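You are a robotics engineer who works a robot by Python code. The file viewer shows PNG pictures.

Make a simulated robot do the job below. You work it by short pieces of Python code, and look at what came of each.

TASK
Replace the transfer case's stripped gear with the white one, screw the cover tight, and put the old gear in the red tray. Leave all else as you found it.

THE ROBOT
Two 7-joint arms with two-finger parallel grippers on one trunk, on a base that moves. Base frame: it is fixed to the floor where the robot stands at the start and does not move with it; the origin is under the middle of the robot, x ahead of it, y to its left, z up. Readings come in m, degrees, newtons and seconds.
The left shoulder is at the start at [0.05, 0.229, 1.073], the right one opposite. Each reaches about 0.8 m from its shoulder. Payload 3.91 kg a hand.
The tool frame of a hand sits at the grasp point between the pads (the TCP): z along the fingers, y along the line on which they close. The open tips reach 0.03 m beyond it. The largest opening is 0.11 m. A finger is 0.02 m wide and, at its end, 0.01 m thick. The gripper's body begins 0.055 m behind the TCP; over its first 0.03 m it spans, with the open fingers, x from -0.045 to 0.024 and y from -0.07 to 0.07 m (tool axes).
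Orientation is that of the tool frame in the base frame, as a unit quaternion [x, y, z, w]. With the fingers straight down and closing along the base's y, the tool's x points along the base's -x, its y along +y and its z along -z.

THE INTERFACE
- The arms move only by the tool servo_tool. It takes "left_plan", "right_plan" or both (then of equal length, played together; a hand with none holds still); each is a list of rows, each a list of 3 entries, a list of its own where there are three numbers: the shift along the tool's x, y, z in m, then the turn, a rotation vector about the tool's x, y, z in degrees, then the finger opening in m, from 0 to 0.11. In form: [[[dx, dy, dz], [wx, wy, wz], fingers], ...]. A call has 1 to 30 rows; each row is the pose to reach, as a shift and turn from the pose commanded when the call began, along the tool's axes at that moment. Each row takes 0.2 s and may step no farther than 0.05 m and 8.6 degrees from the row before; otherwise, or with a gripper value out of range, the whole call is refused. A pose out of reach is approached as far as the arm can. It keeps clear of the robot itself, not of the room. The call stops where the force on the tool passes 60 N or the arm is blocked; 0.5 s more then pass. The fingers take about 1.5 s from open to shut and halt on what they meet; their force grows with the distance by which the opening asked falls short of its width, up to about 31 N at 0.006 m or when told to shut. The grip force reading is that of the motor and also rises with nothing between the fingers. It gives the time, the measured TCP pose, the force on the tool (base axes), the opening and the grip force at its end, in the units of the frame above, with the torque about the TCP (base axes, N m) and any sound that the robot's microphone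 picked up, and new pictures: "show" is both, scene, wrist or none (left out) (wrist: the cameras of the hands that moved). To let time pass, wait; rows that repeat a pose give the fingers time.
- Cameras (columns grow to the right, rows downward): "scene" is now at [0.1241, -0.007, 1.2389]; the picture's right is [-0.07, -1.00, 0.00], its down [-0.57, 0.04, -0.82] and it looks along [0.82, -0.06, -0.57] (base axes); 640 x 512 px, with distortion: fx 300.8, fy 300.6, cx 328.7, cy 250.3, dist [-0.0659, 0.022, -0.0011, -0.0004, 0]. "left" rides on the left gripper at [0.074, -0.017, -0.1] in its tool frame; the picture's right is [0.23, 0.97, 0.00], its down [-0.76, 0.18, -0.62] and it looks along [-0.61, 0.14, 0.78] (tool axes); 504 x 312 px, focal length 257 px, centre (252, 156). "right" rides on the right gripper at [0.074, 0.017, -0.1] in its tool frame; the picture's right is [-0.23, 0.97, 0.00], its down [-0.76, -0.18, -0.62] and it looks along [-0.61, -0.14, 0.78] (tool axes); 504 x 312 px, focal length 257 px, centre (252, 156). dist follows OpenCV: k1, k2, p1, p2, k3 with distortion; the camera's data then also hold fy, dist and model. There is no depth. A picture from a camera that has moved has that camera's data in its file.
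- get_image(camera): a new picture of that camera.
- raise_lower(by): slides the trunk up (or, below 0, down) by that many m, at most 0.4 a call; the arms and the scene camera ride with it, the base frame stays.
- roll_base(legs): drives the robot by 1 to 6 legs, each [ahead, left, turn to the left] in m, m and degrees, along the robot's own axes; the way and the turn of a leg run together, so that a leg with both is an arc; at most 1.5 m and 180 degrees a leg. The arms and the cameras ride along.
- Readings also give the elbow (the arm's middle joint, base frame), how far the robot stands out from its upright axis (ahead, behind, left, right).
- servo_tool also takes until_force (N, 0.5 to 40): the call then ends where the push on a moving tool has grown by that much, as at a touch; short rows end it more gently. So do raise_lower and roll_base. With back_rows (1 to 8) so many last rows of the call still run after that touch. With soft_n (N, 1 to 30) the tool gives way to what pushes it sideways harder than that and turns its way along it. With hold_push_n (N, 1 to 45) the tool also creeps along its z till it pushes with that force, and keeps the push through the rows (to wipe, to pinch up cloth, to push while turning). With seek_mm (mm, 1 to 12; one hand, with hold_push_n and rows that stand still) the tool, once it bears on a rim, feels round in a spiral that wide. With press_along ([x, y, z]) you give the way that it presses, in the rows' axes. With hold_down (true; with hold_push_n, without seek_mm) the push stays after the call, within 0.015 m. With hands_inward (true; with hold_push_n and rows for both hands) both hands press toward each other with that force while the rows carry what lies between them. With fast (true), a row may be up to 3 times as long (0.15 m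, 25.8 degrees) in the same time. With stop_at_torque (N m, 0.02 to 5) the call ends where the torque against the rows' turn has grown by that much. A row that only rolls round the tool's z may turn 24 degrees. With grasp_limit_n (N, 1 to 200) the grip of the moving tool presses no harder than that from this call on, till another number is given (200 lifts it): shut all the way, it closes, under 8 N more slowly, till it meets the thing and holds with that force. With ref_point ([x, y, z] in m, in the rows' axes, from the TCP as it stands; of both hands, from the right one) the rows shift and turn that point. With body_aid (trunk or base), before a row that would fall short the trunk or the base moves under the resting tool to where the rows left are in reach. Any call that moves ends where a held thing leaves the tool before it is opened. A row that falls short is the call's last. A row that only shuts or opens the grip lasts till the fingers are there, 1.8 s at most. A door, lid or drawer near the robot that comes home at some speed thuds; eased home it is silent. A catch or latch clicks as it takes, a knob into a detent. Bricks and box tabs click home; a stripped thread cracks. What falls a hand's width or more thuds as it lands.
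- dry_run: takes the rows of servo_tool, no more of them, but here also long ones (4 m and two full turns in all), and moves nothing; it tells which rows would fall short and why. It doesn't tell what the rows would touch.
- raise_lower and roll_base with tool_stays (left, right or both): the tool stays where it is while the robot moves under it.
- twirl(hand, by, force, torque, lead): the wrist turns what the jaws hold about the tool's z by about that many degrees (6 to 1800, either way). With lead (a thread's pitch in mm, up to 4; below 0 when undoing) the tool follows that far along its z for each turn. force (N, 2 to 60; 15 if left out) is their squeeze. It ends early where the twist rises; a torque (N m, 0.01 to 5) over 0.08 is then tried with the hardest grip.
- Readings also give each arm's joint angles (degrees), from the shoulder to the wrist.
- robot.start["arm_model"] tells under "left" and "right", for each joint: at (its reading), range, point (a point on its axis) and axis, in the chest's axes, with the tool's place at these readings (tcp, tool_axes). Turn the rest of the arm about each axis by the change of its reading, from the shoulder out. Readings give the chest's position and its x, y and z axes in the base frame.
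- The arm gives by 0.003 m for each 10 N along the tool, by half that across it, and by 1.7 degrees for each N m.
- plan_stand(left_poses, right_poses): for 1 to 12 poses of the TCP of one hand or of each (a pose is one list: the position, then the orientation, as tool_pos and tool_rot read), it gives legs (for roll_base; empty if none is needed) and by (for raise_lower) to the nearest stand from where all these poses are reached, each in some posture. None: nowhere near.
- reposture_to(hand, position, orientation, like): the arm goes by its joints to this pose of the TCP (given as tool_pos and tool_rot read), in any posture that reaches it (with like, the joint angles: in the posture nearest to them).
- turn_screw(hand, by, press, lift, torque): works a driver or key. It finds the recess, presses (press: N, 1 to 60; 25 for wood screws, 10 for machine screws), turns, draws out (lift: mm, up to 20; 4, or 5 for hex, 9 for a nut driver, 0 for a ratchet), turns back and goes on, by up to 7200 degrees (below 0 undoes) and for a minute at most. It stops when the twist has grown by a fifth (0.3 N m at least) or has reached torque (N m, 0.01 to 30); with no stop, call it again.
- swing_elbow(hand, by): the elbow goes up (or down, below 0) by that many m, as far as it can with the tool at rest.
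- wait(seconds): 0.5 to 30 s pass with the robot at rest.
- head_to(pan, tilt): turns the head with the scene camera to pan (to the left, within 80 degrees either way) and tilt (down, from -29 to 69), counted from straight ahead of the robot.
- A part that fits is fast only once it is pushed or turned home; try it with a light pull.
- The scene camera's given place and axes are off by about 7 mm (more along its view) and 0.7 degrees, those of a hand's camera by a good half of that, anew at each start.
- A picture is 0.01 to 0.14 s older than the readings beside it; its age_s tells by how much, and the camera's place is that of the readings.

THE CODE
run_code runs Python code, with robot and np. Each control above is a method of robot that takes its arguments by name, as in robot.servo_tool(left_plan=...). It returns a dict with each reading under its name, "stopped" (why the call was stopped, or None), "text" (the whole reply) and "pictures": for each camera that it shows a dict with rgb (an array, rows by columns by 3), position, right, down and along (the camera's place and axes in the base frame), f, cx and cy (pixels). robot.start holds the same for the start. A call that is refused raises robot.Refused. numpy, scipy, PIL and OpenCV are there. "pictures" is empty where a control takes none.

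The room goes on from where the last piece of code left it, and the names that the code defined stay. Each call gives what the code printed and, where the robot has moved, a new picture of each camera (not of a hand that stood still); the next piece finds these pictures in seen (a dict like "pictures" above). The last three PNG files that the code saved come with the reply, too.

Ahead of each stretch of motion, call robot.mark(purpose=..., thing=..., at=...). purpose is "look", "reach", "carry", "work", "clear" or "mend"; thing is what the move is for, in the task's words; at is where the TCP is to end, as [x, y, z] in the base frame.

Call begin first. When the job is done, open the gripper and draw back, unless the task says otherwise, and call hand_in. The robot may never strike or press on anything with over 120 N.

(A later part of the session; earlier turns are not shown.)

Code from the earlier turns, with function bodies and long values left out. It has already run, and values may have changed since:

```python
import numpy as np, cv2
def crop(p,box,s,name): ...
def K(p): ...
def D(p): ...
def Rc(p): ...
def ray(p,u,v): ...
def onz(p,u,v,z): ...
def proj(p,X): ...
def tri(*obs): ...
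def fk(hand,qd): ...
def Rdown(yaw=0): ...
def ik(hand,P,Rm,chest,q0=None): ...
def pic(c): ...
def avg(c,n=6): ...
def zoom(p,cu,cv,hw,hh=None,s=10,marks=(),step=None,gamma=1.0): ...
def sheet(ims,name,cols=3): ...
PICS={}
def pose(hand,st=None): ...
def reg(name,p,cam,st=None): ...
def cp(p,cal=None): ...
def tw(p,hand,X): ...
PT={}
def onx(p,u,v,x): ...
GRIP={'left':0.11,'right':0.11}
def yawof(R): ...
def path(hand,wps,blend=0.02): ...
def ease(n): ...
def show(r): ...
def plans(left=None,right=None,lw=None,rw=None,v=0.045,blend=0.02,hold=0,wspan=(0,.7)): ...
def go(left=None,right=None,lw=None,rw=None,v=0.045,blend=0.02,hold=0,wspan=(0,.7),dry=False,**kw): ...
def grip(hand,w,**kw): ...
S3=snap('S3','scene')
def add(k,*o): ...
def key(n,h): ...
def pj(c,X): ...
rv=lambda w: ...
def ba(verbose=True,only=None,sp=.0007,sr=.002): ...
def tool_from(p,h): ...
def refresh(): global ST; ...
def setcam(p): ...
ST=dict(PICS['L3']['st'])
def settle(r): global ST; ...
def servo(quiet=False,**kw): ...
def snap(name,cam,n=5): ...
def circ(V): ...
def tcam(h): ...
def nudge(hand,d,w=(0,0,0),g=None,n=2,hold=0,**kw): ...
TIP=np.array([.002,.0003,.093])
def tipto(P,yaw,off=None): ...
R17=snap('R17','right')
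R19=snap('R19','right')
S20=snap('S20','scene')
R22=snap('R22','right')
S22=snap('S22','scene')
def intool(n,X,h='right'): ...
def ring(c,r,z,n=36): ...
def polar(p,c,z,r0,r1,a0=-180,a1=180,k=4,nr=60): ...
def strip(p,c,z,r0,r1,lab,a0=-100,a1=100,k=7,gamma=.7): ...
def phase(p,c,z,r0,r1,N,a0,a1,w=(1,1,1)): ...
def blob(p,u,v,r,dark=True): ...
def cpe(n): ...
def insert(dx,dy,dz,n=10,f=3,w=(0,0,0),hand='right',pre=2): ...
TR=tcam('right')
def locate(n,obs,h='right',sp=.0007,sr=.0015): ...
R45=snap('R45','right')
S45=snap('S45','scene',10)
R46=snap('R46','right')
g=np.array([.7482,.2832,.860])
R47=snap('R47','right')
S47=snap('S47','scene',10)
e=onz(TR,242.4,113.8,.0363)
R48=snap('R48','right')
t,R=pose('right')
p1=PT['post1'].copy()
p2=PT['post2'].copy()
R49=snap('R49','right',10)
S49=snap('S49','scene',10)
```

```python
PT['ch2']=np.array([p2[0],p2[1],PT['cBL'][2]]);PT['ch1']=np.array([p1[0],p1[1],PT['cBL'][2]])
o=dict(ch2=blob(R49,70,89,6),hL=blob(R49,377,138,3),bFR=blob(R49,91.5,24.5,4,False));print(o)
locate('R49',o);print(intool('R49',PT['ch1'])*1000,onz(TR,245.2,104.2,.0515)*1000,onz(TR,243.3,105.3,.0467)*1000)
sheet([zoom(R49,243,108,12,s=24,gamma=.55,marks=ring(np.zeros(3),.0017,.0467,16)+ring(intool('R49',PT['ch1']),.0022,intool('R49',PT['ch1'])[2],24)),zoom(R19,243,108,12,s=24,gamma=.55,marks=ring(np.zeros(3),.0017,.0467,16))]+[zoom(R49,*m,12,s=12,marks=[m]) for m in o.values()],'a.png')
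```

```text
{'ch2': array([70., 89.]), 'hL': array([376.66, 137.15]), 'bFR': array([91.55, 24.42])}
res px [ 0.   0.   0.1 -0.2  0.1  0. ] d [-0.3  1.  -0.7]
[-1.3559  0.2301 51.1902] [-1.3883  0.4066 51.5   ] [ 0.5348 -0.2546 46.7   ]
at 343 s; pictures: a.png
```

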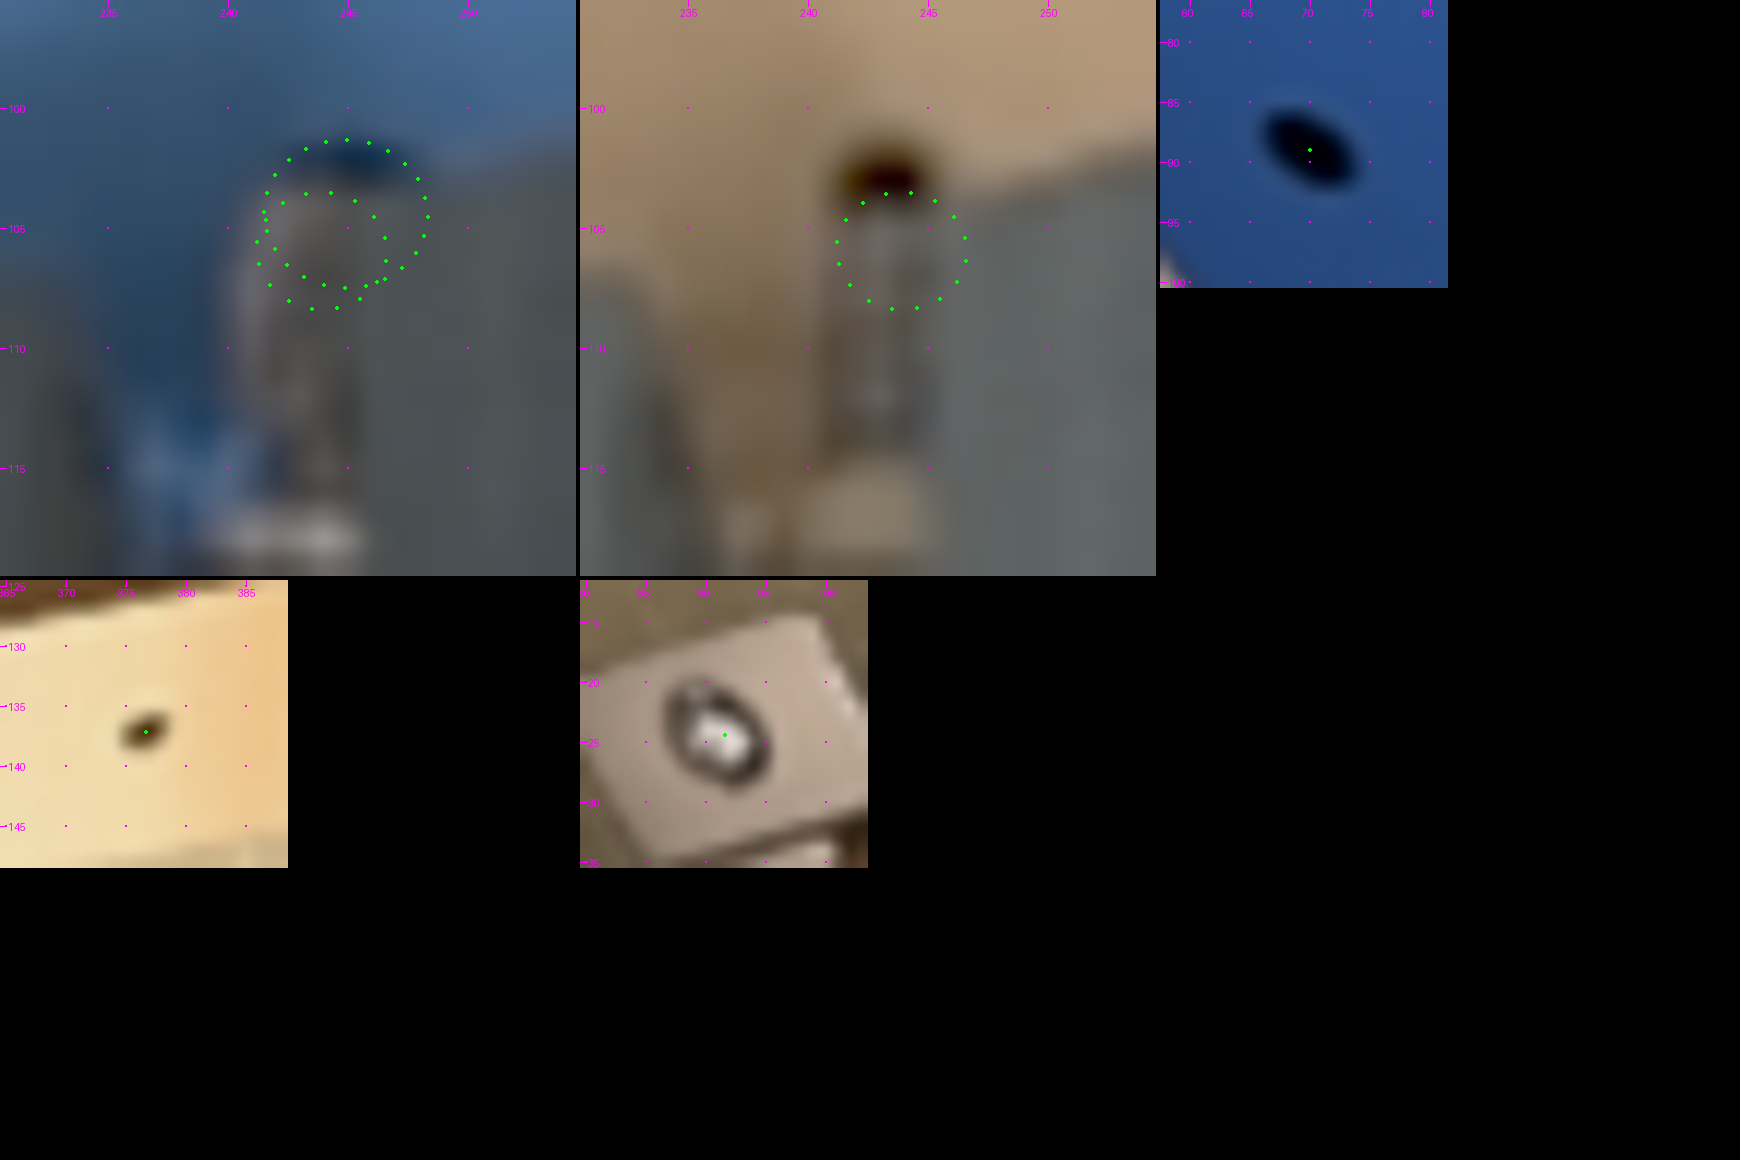

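```python
r=insert(-.0017,.0005,.020,n=10,f=2.5)
R50=snap('R50','right',10);S50=snap('S50','scene',10)
sheet([zoom(R50,243,115,15,s=18,gamma=.6,marks=[proj(TR,(0,0,.0272))[0]]),zoom(S50,338,230,15,s=18,gamma=.7)],'a.png')
```

```text
stopped: stopped in row 6 (right hand): the force on the tool changed by as much as was asked; the commanded pose now lies on the row's line, as far along as the tool got t 345.0
left [0.622  0.4805 0.9979] yaw -45.1 z [ 0.0005 -0.0023] F [0.2, 0.8, -0.7] T [0.02, 0.0, 0.01] w 0.0178 g 30.8 [93.1, 69.8, -69.4, 125.3, 105.0, -108.1, 13.1]
right [0.6686 0.1821 0.9045] yaw -0.1 z [0.0007 0.0023] F [-0.7, 0.1, -0.3] T [-0.02, -0.01, 0.0] w 0.0056 g 16.5 [86.4, 19.4, -82.7, 106.2, -91.6, 96.6, -93.3]
right joints allow a turn about the tool's z of : [260.0, -70.0]
stopped in row 6 (right hand) : the force on the tool changed by as much as was asked; the commanded pose now lies on the row's line, as far along as the tool got
at 345 s; pictures: scene, right, a.png
```

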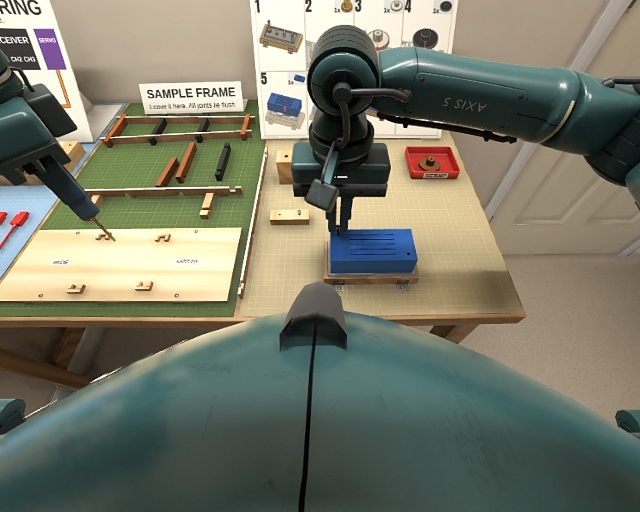

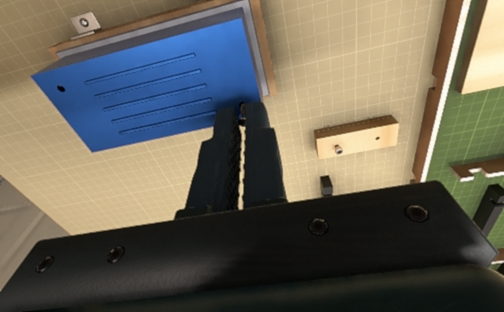

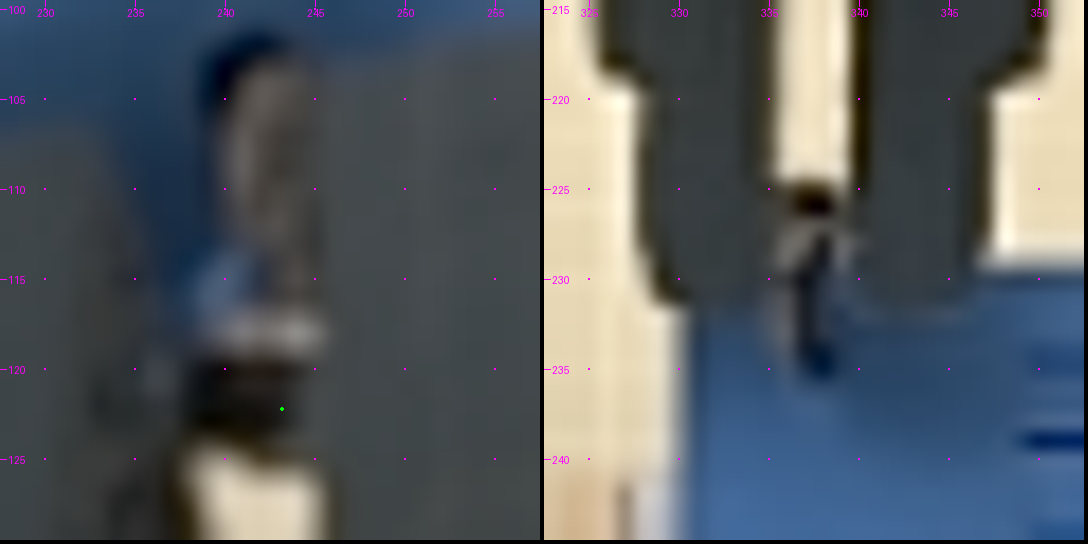

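```python
e=onz(TR,241.7,104.4,.0467)-onz(TR,243.2,105.3,.0467);print(e*1000)
nudge('right',[e[0],e[1],-.0005],n=1,hold=1)
R51=snap('R51','right',10)
sheet([zoom(R51,243,108,12,s=24,gamma=.55,marks=[(243.2,105.3)])],'a.png')
for n in('R50','R51'):
    p=PICS[n];locate(n,{k:blob(p,*proj(cp(n),PT[k])[0],r_,dk) for k,r_,dk in(('ch2',7,True),('hL',4,True),('bFR',4,False))});print(intool(n,PT['ch1'])*1000)
```

```text
[ 0.8171 -0.7608  0.    ]
stopped: None t 345.4
left [0.622  0.4806 0.9979] yaw -45.1 z [ 0.0006 -0.0023] F [0.9, -0.5, -0.5] T [-0.01, -0.03, -0.02] w 0.0178 g 30.7 [93.1, 69.8, -69.4, 125.3, 105.0, -108.1, 13.1]
right [0.6683 0.1802 0.9048] yaw -0.2 z [0.0021 0.0034] F [0.2, -0.1, 0.4] T [-0.01, 0.0, 0.0] w 0.0056 g 15.6 [86.4, 19.7, -82.7, 106.5, -91.6, 96.6, -93.2]
right joints allow a turn about the tool's z of : [260.0, -70.0]
res px [-0.3  0.  -0.1 -0.   0.3 -0.1] d [-0.6 -0.3  0. ]
[ 1.4315 -1.3076 46.534 ]
res px [-0.1  0.   0.1 -0.1  0.1 -0.1] d [-1.3  0.4 -0.2]
[ 0.4776 -0.086  46.5903]
at 345 s; pictures: scene, a.png
```

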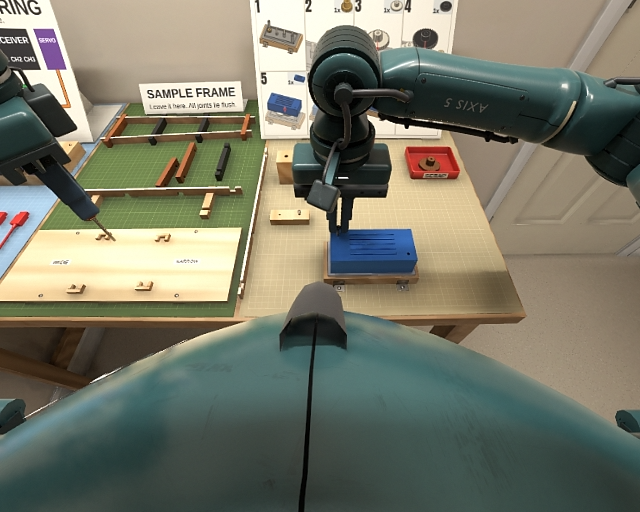

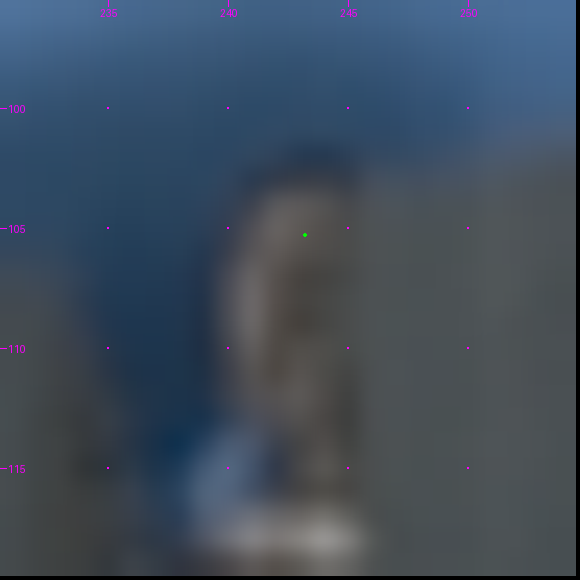

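```python
r=nudge('right',[0,0,.016],n=8,until_force=2.5)
R52=snap('R52','right',10);S52=snap('S52','scene',10)
def loc1(n,keys=(('ch2',7,True),('hL',4,True),('bFR',4,False))):
    p=PICS[n];locate(n,{k:blob(p,*proj(cp(n),PT[k])[0],r_,dk) for k,r_,dk in keys})
loc1('R52');print(intool('R52',PT['ch1'])*1000)
sheet([zoom(R52,243,115,15,s=18,gamma=.6,marks=[proj(TR,(0,0,.0272))[0]]),zoom(S52,338,230,15,s=18,gamma=.7)],'a.png')
```

```text
stopped: stopped in row 8 (right hand): the force on the tool changed by as much as was asked; the commanded pose now lies on the row's line, as far along as the tool got t 347.6
left [0.622  0.4805 0.9979] yaw -45.1 z [ 0.0005 -0.0023] F [0.4, 0.5, -0.5] T [0.01, 0.07, 0.0] w 0.0178 g 30.5 [93.1, 69.8, -69.4, 125.3, 105.0, -108.1, 13.1]
right [0.6669 0.181  0.8909] yaw -0.1 z [0.0022 0.004 ] F [0.2, -0.2, 0.7] T [0.03, 0.0, -0.02] w 0.0056 g 15.8 [85.2, 19.8, -83.8, 106.6, -93.1, 95.5, -93.4]
right joints allow a turn about the tool's z of : [270.0, -70.0]
stopped in row 8 (right hand) : the force on the tool changed by as much as was asked; the commanded pose now lies on the row's line, as far along as the tool got
res px [-0.2  0.3 -0.1 -0.1  0.3 -0.2] d [ 0.2 -0.5  0.5]
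[ 0.6267  0.0014 33.4207]
at 348 s; pictures: scene, right, a.png
```

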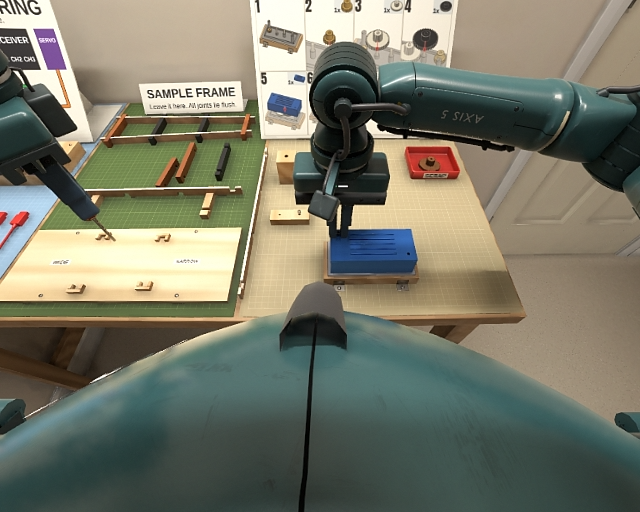

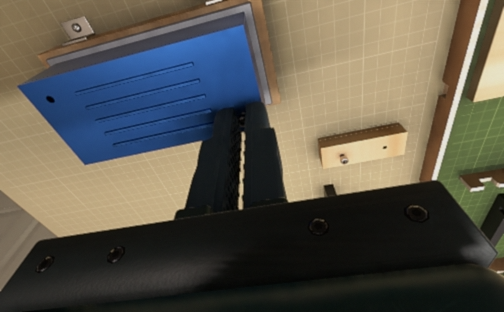

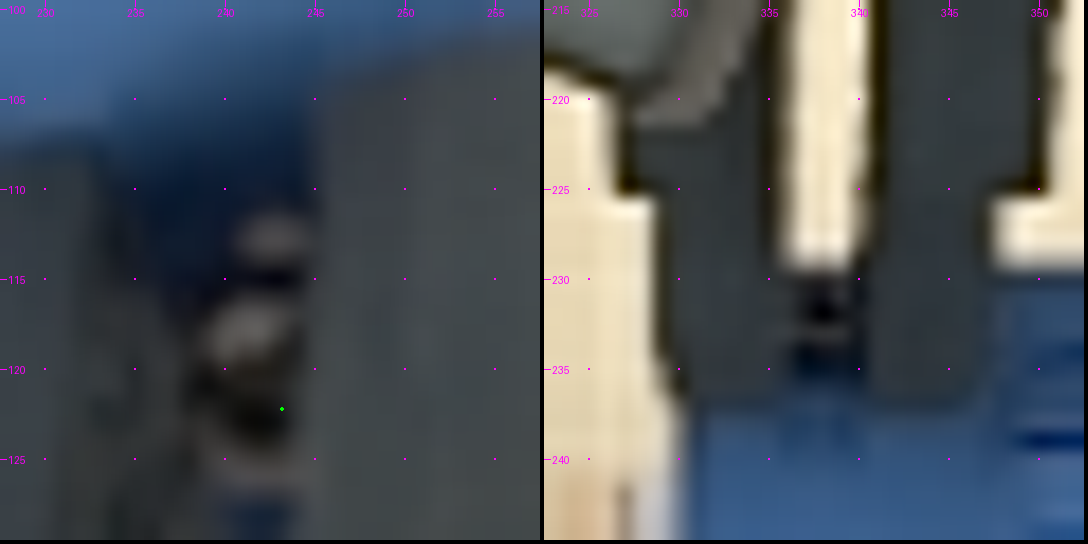

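```python
robot.mark(purpose='work',thing='cover screw (far left)',at=[p1[0],p1[1],.8888])
r=robot.twirl(hand='right',by=1600,force=15,lead=0.6);settle(r);show(ST);GRIP['right']=ST['right_width']
R53=snap('R53','right',10);S53=snap('S53','scene')
sheet([zoom(R53,243,116,20,s=16,marks=[proj(TR,(0,0,.0272))[0]],gamma=.7),zoom(R17,243,116,20,s=16,gamma=.7)],'a.png')
```

```text
stopped: None t 412.7
left [0.622  0.4805 0.9979] yaw -45.1 z [ 0.0006 -0.0023] F [0.5, 0.1, -1.0] T [0.0, 0.01, 0.02] w 0.0178 g 31.5 [93.1, 69.8, -69.4, 125.3, 105.0, -108.1, 13.1]
right [0.6666 0.1804 0.8923] yaw 109.4 z [0.0104 0.0112] F [0.2, 0.2, 0.3] T [0.0, 0.01, 0.01] w 0.0523 g 0.0 [79.1, 19.2, -77.3, 107.4, -97.8, 101.0, 156.9]
left_mean force : [0.02, -0.12, -0.38]
right_mean force : [0.23, 0.06, 0.2]
fingers rolled : 1331.0
strokes : 9
at 413 s; pictures: scene, right, a.png
```

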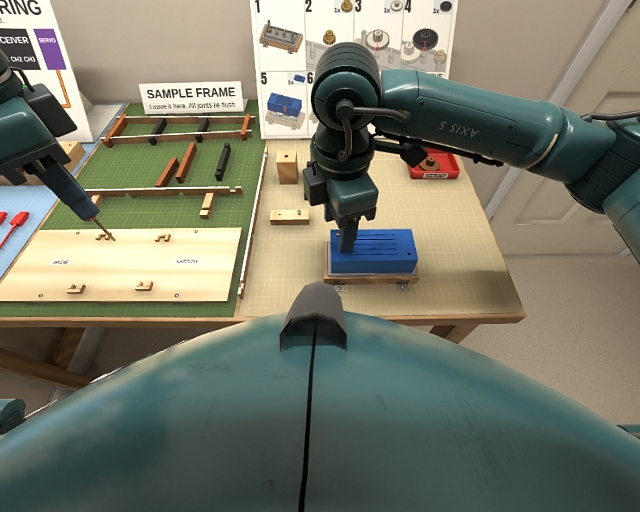

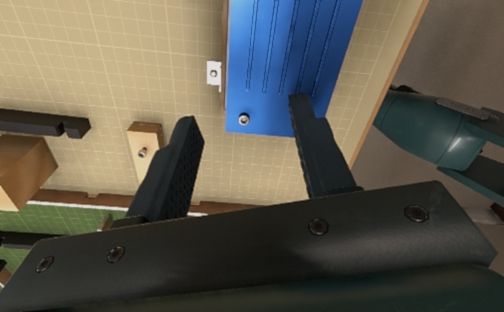

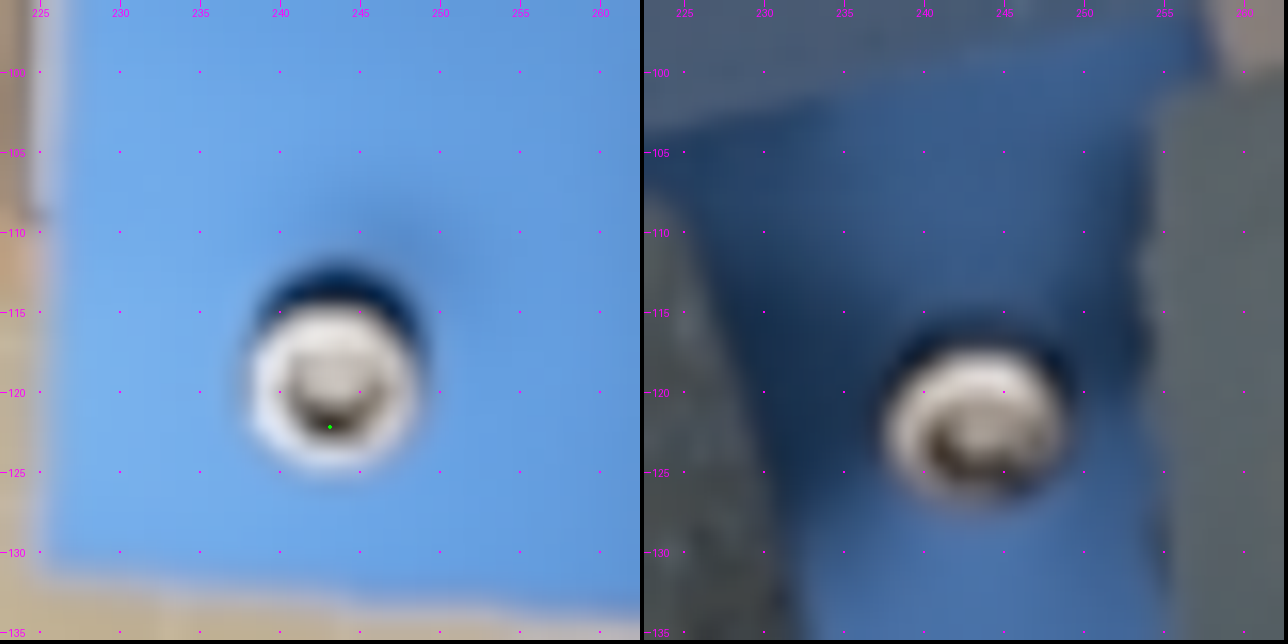

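```python
locate('R53',dict(brk=blob(R53,213,73,4,False),cBL=(225.3,131.4)));c=intool('R53',PT['ch1']);print(c*1000,[(h,np.round(proj(TR,c-[0,0,h/1000])[0],1)) for h in(3,4,5,6)])
t,R=pose('right');g=np.array([.7481,.2474,.860])
A=dict(right=[(t+[0,0,.018],112),([g[0]-.005,g[1]-.005,.90],-105),(g,-90)],blend=.012,rw=.016,wspan=(.1,.8))
go(**A,dry=True)
robot.mark(purpose='reach',thing='cover screw (near right)',at=[g[0],g[1],.851])
go(**A)
R54=snap('R54','right');S54=snap('S54','scene',10)
sheet([zoom(R54,240,90,30,45,s=10,marks=[proj(TR,(0,0,z))[0] for z in(.0275,.037)],gamma=.7),zoom(S54,338,232,15,s=18),zoom(S3,338,230,15,s=18)],'a.png')
```

```text
res px [ 2.2 -2.2 -1.7  1.8] d [-0.5 -2.3  1.9]
[-1.9589 -1.026  36.2187] [(3, array([242.5, 120. ])), (4, array([242.5, 120.9])), (5, array([242.4, 121.8])), (6, array([242.4, 122.7]))]
every row is in reach
stopped: None t 417.7
left [0.6221 0.4805 0.9979] yaw -45.1 z [ 0.0006 -0.0023] F [0.7, -1.3, -1.4] T [0.01, -0.02, 0.02] w 0.0178 g 30.7 [93.1, 69.8, -69.4, 125.3, 105.0, -108.2, 13.1]
right [0.7475 0.2465 0.86  ] yaw -90.0 z [-0.0046  0.0034] F [-0.2, 0.6, 0.8] T [0.02, 0.0, 0.01] w 0.0156 g 0.1 [83.8, 4.3, -86.5, 77.1, -96.3, 91.5, -17.4]
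right joints allow a turn about the tool's z of : [190.0, -150.0]
at 418 s; pictures: scene, right, a.png
```

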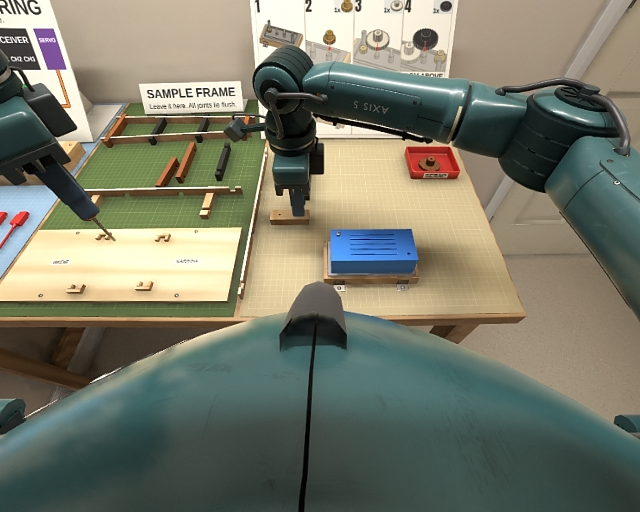

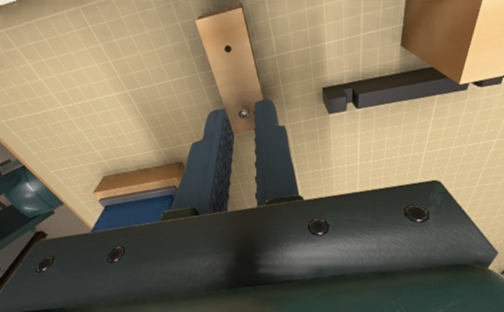

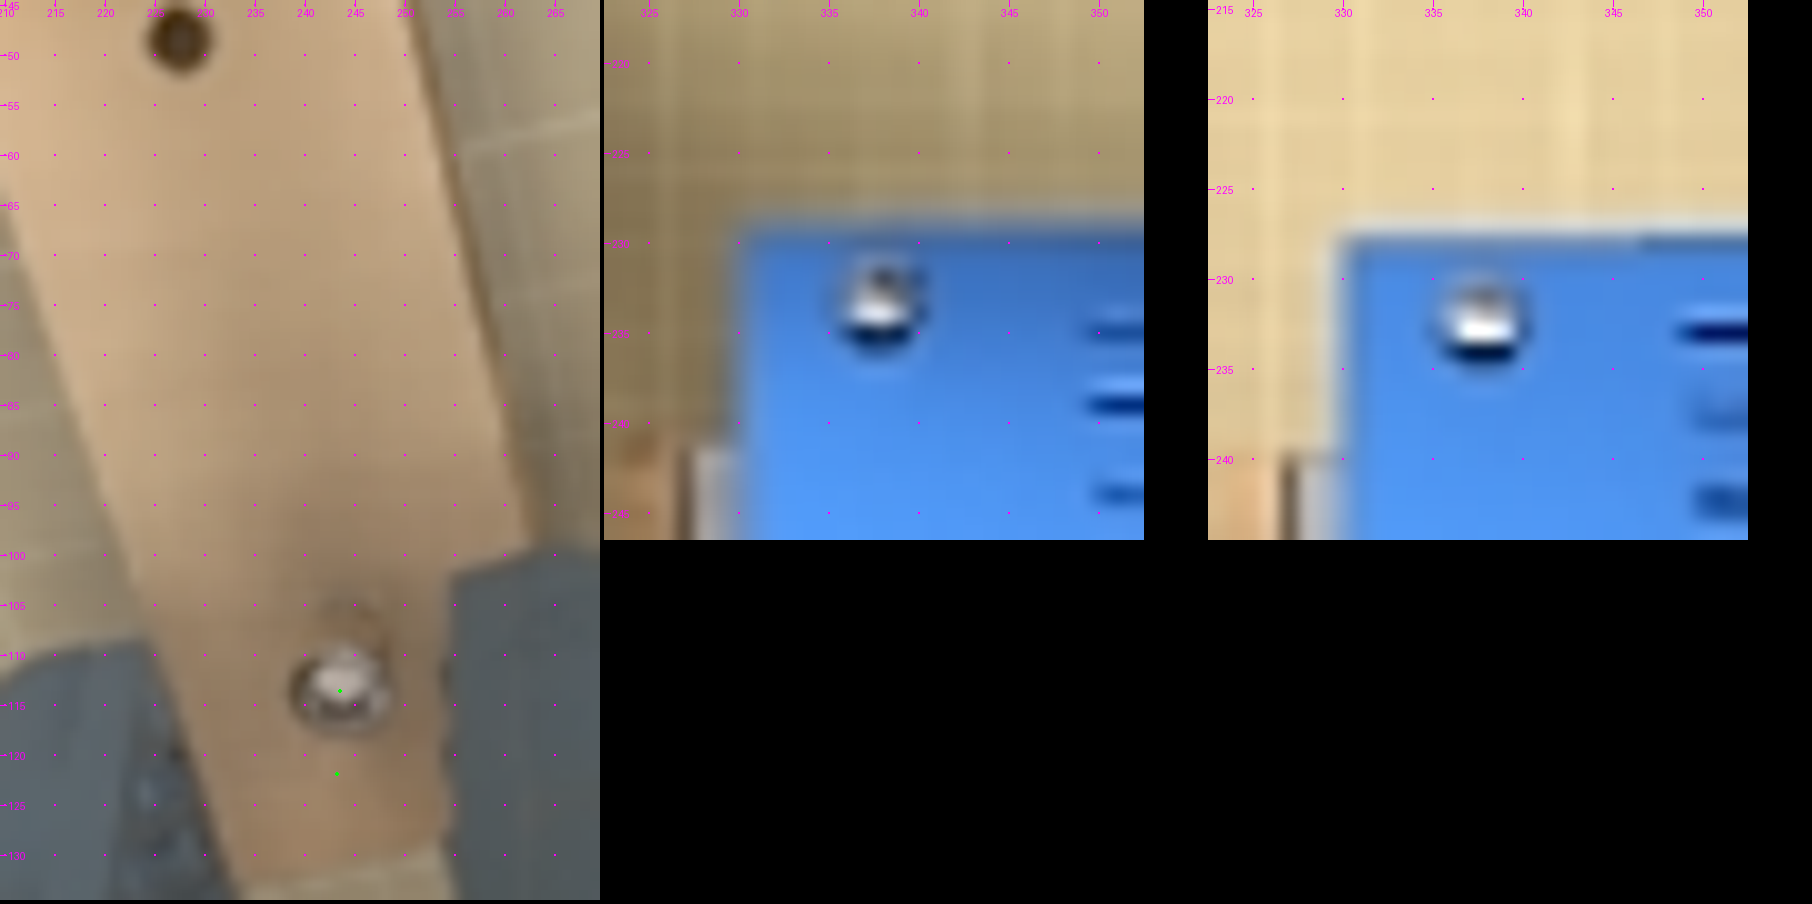

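```python
nudge('right',[0,0,.0095],n=2,quiet=True)
R55=snap('R55','right')
grip('right',0.0,grasp_limit_n=15)
assert .004<ST['right_width']<.008
t,R=pose('right')
robot.mark(purpose='carry',thing='cover screw (near right)',at=[p2[0],p2[1],.891])
go(right=[(t+[0,0,.075],None),([p2[0]+.003,p2[1]+.004,.925],-90),([p2[0],p2[1],.908],-90)],v=.035,blend=.012)
R56=snap('R56','right',10);S56=snap('S56','scene',10)
sheet([zoom(R55,243,116,12,s=24,gamma=.7,marks=[proj(TR,(0,0,.0272))[0]]),zoom(R56,243,108,12,s=24,gamma=.55)]+[zoom(R56,*proj(cp('R56'),PT[k])[0],12,s=14) for k in('bBR','cBR')],'a.png',2)
```

```text
stopped: None t 419.6
left [0.622  0.4805 0.9979] yaw -45.1 z [ 0.0006 -0.0023] F [0.8, -0.8, -0.9] T [0.0, -0.01, -0.01] w 0.0178 g 30.9 [93.1, 69.8, -69.4, 125.3, 105.0, -108.2, 13.1]
right [0.7476 0.2472 0.8496] yaw -90.1 z [-0.0043  0.0019] F [0.1, -0.4, -0.7] T [-0.01, 0.0, -0.01] w 0.0057 g 15.7 [83.1, 4.3, -87.1, 77.0, -97.0, 90.7, -17.4]
left_mean force : [0.01, 0.04, -0.39]
right_mean force : [0.12, -0.03, 0.17]
right joints allow a turn about the tool's z of : [190.0, -150.0]
stopped: None t 422.0
left [0.6221 0.4806 0.9979] yaw -45.1 z [ 0.0005 -0.0023] F [-0.5, 0.5, -0.6] T [0.01, 0.01, -0.01] w 0.0178 g 31.0 [93.1, 69.8, -69.4, 125.3, 105.0, -108.2, 13.1]
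right [0.6314 0.077  0.9078] yaw -90.1 z [ 0.0007 -0.0044] F [-0.2, 0.3, -0.4] T [0.02, 0.03, 0.0] w 0.0057 g 15.9 [85.0, 40.2, -79.9, 124.5, -89.3, 98.0, -5.9]
right joints allow a turn about the tool's z of : [170.0, -160.0]
at 422 s; pictures: scene, right, a.png
```

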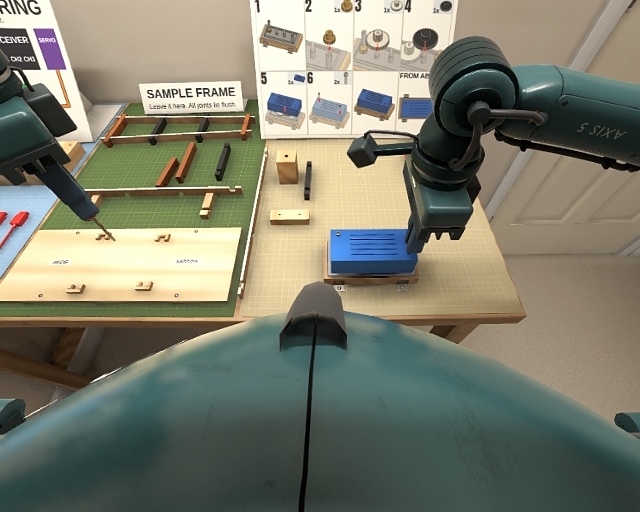

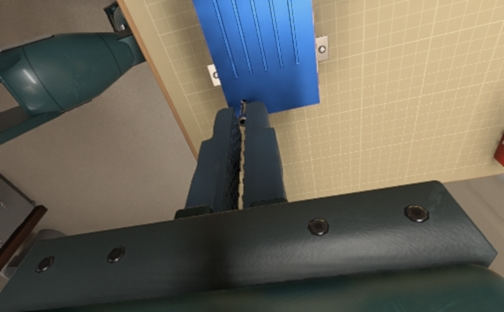

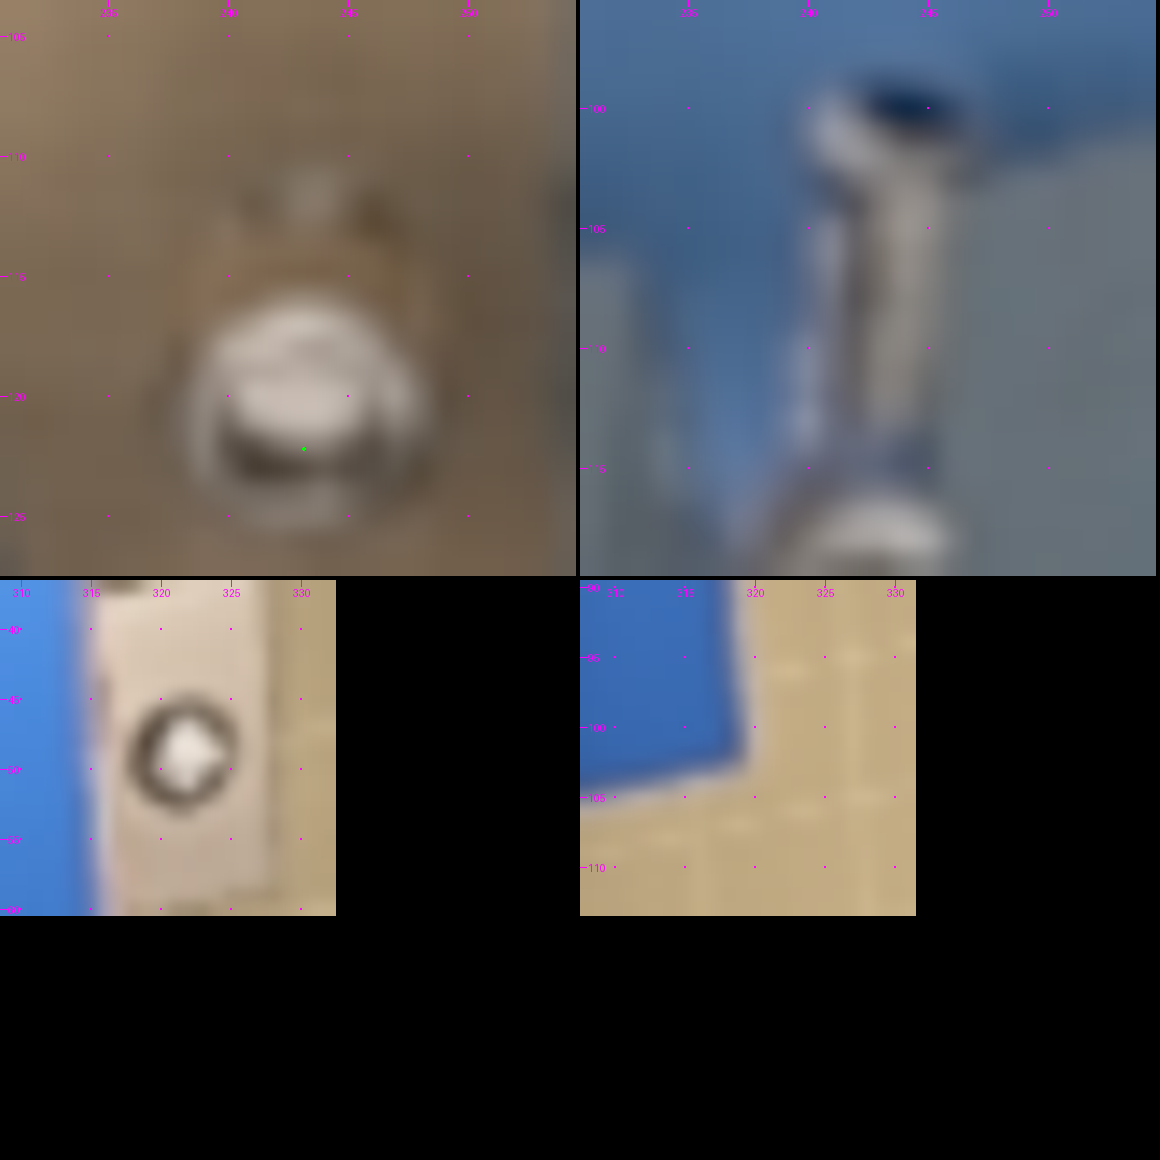

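```python
locate('R56',dict(bBR=(321.6,48.9),cBR=(319.7,102.8),ch2=(243.4,101.4)));c=intool('R56',PT['ch2']);tp=onz(TR,243.3,104.3,.0468);print(c*1000,tp*1000)
e=c-tp
nudge('right',[e[0]*.7,e[1]*.7,e[2]-.0007],n=1,hold=1,until_force=2.5)
R57=snap('R57','right',10)
sheet([zoom(R57,243,108,12,s=24,gamma=.55,marks=[(243.3,104.3)])]+[zoom(R57,*proj(cp('R57'),PT[k])[0],12,s=14) for k in('bBR','cBR')],'a.png',3)
```

```text
res px [-0.2  0.1  0.1 -0.5  0.1  0.4] d [ 0.  -0.  -0.3]
[ 1.477   0.0138 49.5642] [ 1.1566 -0.0994 46.8   ]
stopped: None t 422.5
left [0.622  0.4805 0.9979] yaw -45.1 z [ 0.0006 -0.0023] F [0.0, -0.3, -0.6] T [0.01, 0.01, 0.03] w 0.0178 g 31.0 [93.1, 69.8, -69.4, 125.3, 105.0, -108.2, 13.1]
right [0.6306 0.0784 0.9068] yaw -90.2 z [ 0.0009 -0.005 ] F [0.0, 0.0, 0.8] T [-0.06, 0.02, 0.0] w 0.0057 g 15.5 [84.8, 40.1, -80.1, 124.4, -89.7, 97.8, -5.8]
right joints allow a turn about the tool's z of : [170.0, -160.0]
at 423 s; pictures: scene, a.png
```

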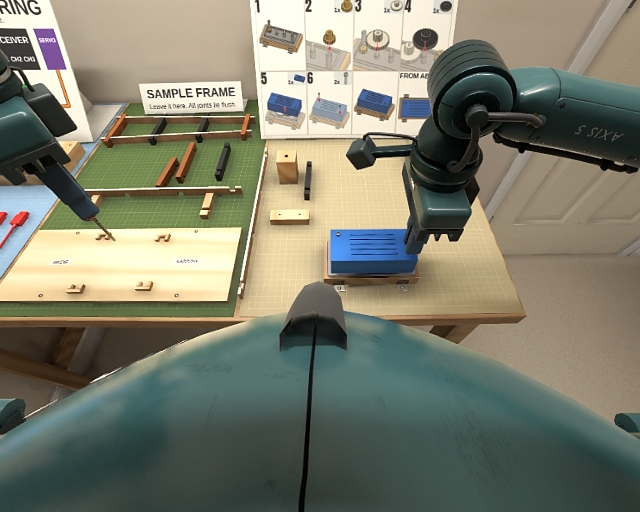

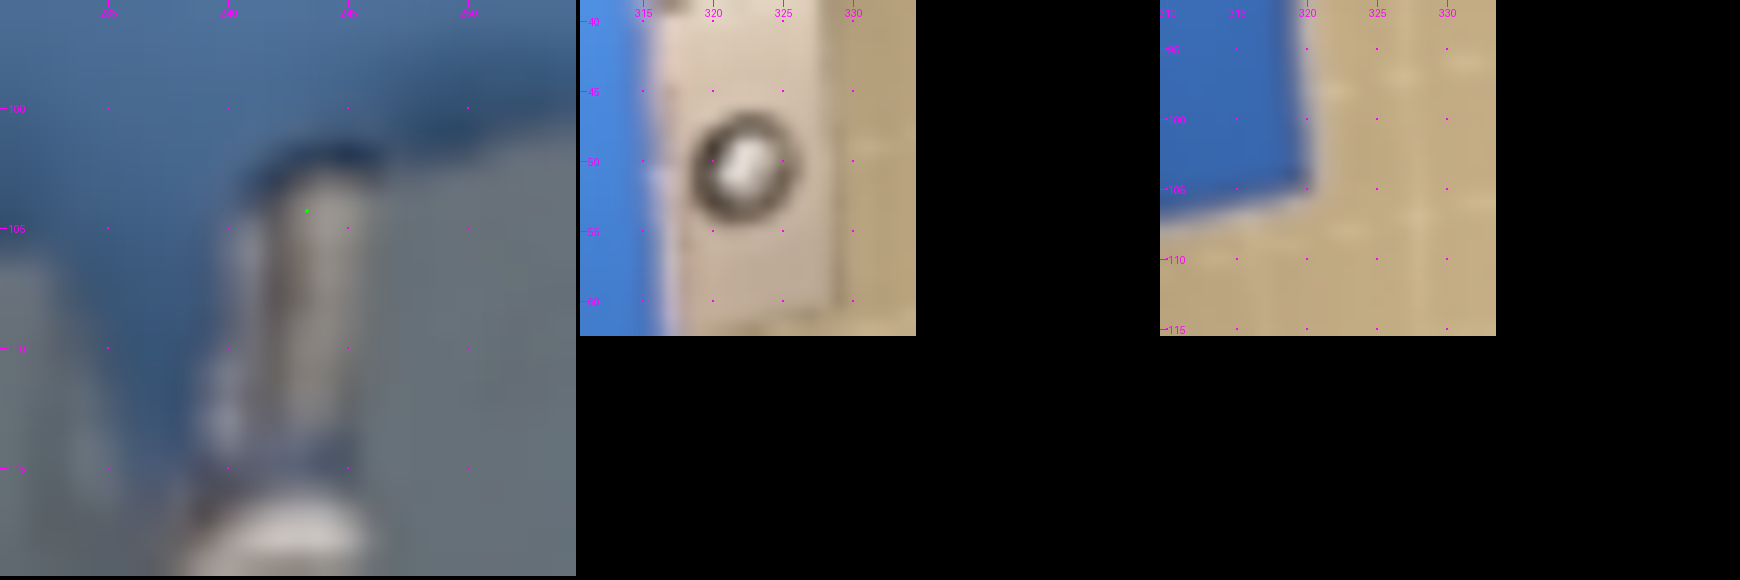

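```python
r=nudge('right',[0,0,.0175],n=9,until_force=2.5)
R58=snap('R58','right',10)
sheet([zoom(R58,243,115,12,s=24,gamma=.55)]+[zoom(R58,*proj(cp('R58'),PT[k])[0],12,s=14) for k in('bBR','cBR')],'a.png',3)
```

```text
stopped: stopped in row 9 (right hand): the force on the tool changed by as much as was asked; the commanded pose now lies on the row's line, as far along as the tool got t 424.9
left [0.622  0.4805 0.9979] yaw -45.1 z [ 0.0005 -0.0023] F [1.1, -0.1, -0.4] T [0.01, -0.01, 0.01] w 0.0178 g 30.8 [93.1, 69.8, -69.4, 125.3, 105.0, -108.2, 13.1]
right [0.6319 0.0781 0.8908] yaw -90.1 z [ 0.0002 -0.0036] F [0.3, 0.4, 0.1] T [0.02, 0.03, -0.02] w 0.0057 g 15.3 [83.1, 40.3, -81.4, 124.5, -92.1, 96.5, -6.1]
right joints allow a turn about the tool's z of : [180.0, -160.0]
stopped in row 9 (right hand) : the force on the tool changed by as much as was asked; the commanded pose now lies on the row's line, as far along as the tool got
at 425 s; pictures: scene, right, a.png
```

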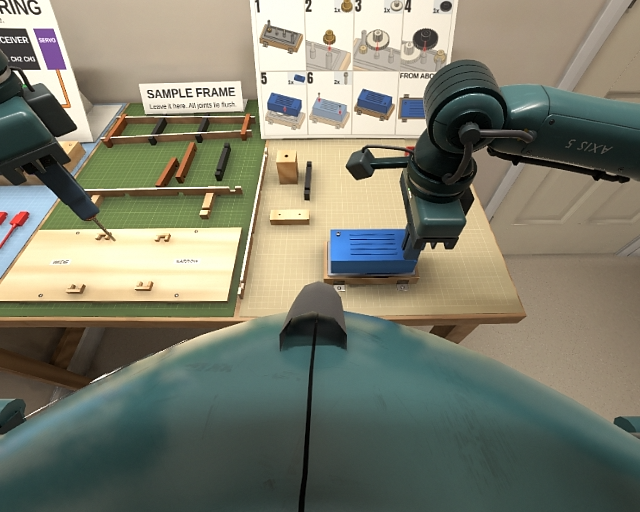

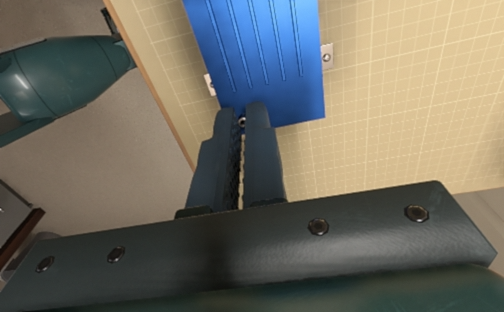

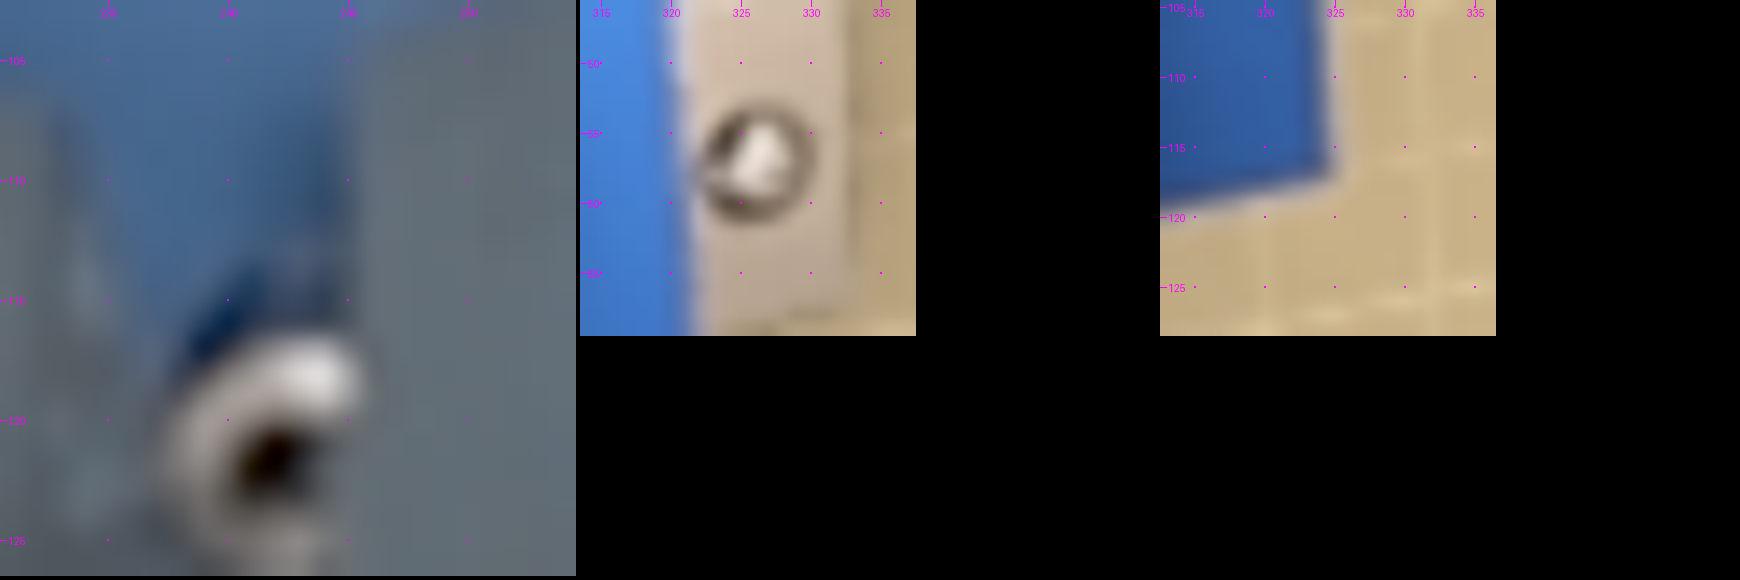

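```python
robot.mark(purpose='work',thing='cover screw (near right)',at=[p2[0],p2[1],.8888])
r=robot.twirl(hand='right',by=1600,force=15,lead=0.6);settle(r);show(ST);GRIP['right']=ST['right_width']
R59=snap('R59','right',10);S59=snap('S59','scene')
sheet([zoom(R59,243,116,20,s=16,marks=[proj(TR,(0,0,.0272))[0]],gamma=.7),zoom(R53,243,116,20,s=16,gamma=.7)],'a.png')
```

```text
stopped: None t 487.0
left [0.622  0.4806 0.9979] yaw -45.1 z [ 0.0005 -0.0023] F [0.7, -0.7, -0.2] T [0.01, -0.03, 0.0] w 0.0178 g 31.3 [93.0, 69.8, -69.4, 125.4, 104.9, -108.1, 13.1]
right [0.6299 0.0792 0.8913] yaw 110.0 z [0.0055 0.0015] F [-0.4, 0.6, 0.1] T [0.0, 0.0, 0.0] w 0.0323 g 0.1 [66.3, 36.0, -63.4, 124.7, -99.8, 110.4, 152.3]
left_mean force : [0.23, 0.02, -0.53]
right_mean force : [0.03, -0.08, 0.2]
fingers rolled : 1421.0
strokes : 10
at 487 s; pictures: scene, right, a.png
```

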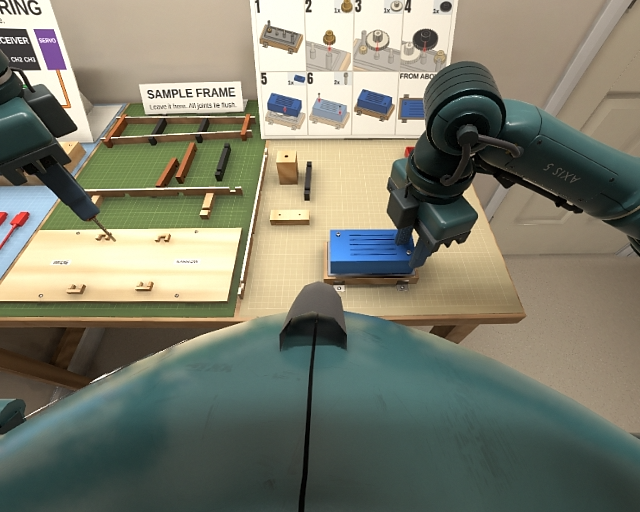

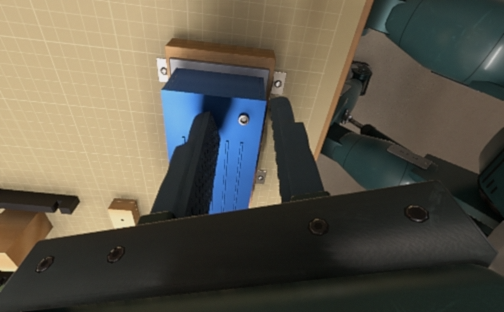

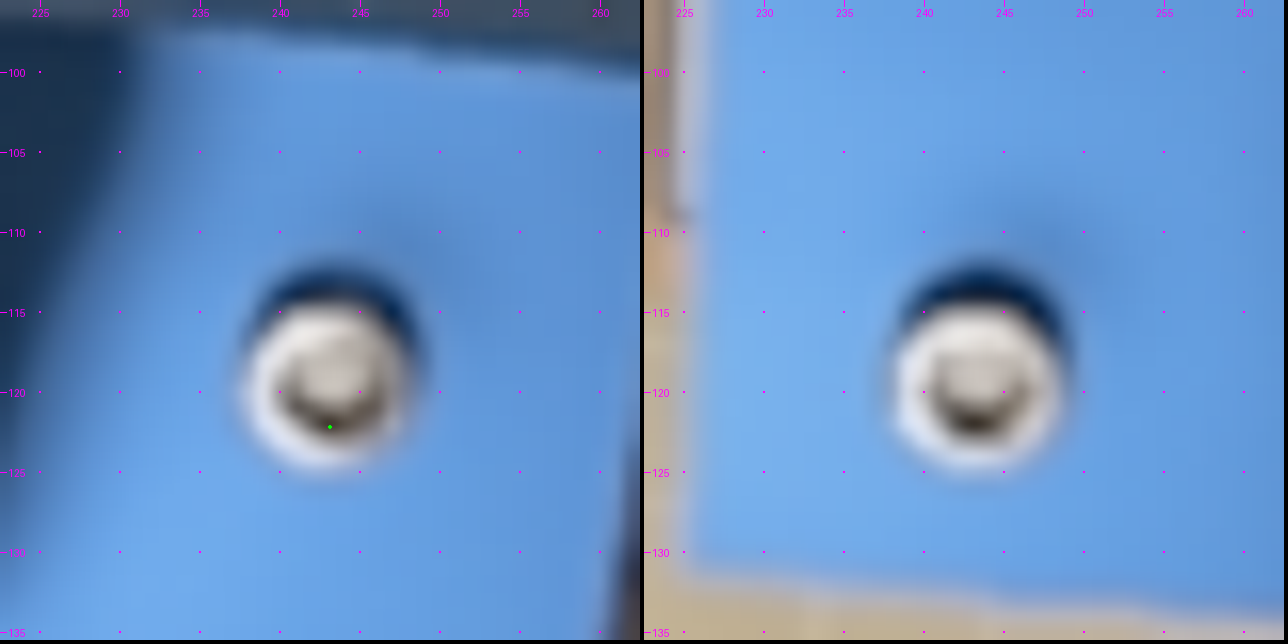

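```python
s2=np.array([.6314,.0785,.8615]);s1=np.array([.6666,.1808,.8615]);TL=tcam('left')
t,R=pose('right')
A=dict(right=[(t+[0,0,.03],None),([.66,-.17,.98],115)],left=[tipto(s2+[0,.015,.03],-88),tipto(s2+[0,0,.007],-90)],blend=.012)
go(**A,dry=True)
robot.mark(purpose='carry',thing='screwdriver',at=A['left'][-1][0].tolist())
go(**A)
L60=snap('L60','left');S60=snap('S60','scene');print('tip',tw('L60','left',TIP))
sheet([zoom(L60,255,74,15,s=16),zoom(S60,409,248,15,s=16)],'a.png')
```

```text
every row is in reach
stopped: None t 489.8
left [0.6305 0.0769 0.9624] yaw -90.0 z [-0.0004  0.0027] F [-0.3, 0.0, -0.7] T [-0.03, 0.01, -0.01] w 0.0178 g 31.0 [97.0, -6.2, -82.9, 87.6, 96.8, -96.7, 4.6]
right [ 0.6613 -0.1707  0.9791] yaw 114.7 z [-0.0029 -0.0051] F [-0.3, 0.5, -0.6] T [0.03, 0.02, 0.0] w 0.0323 g 0.0 [83.2, 75.9, -64.3, 112.9, -84.0, 108.5, 102.9]
left joints allow a turn about the tool's z of : [170.0, -170.0]
right joints allow a turn about the tool's z of : [70.0, -270.0]
tip [0.6308 0.0792 0.8694]
at 490 s; pictures: scene, right, left, a.png
```

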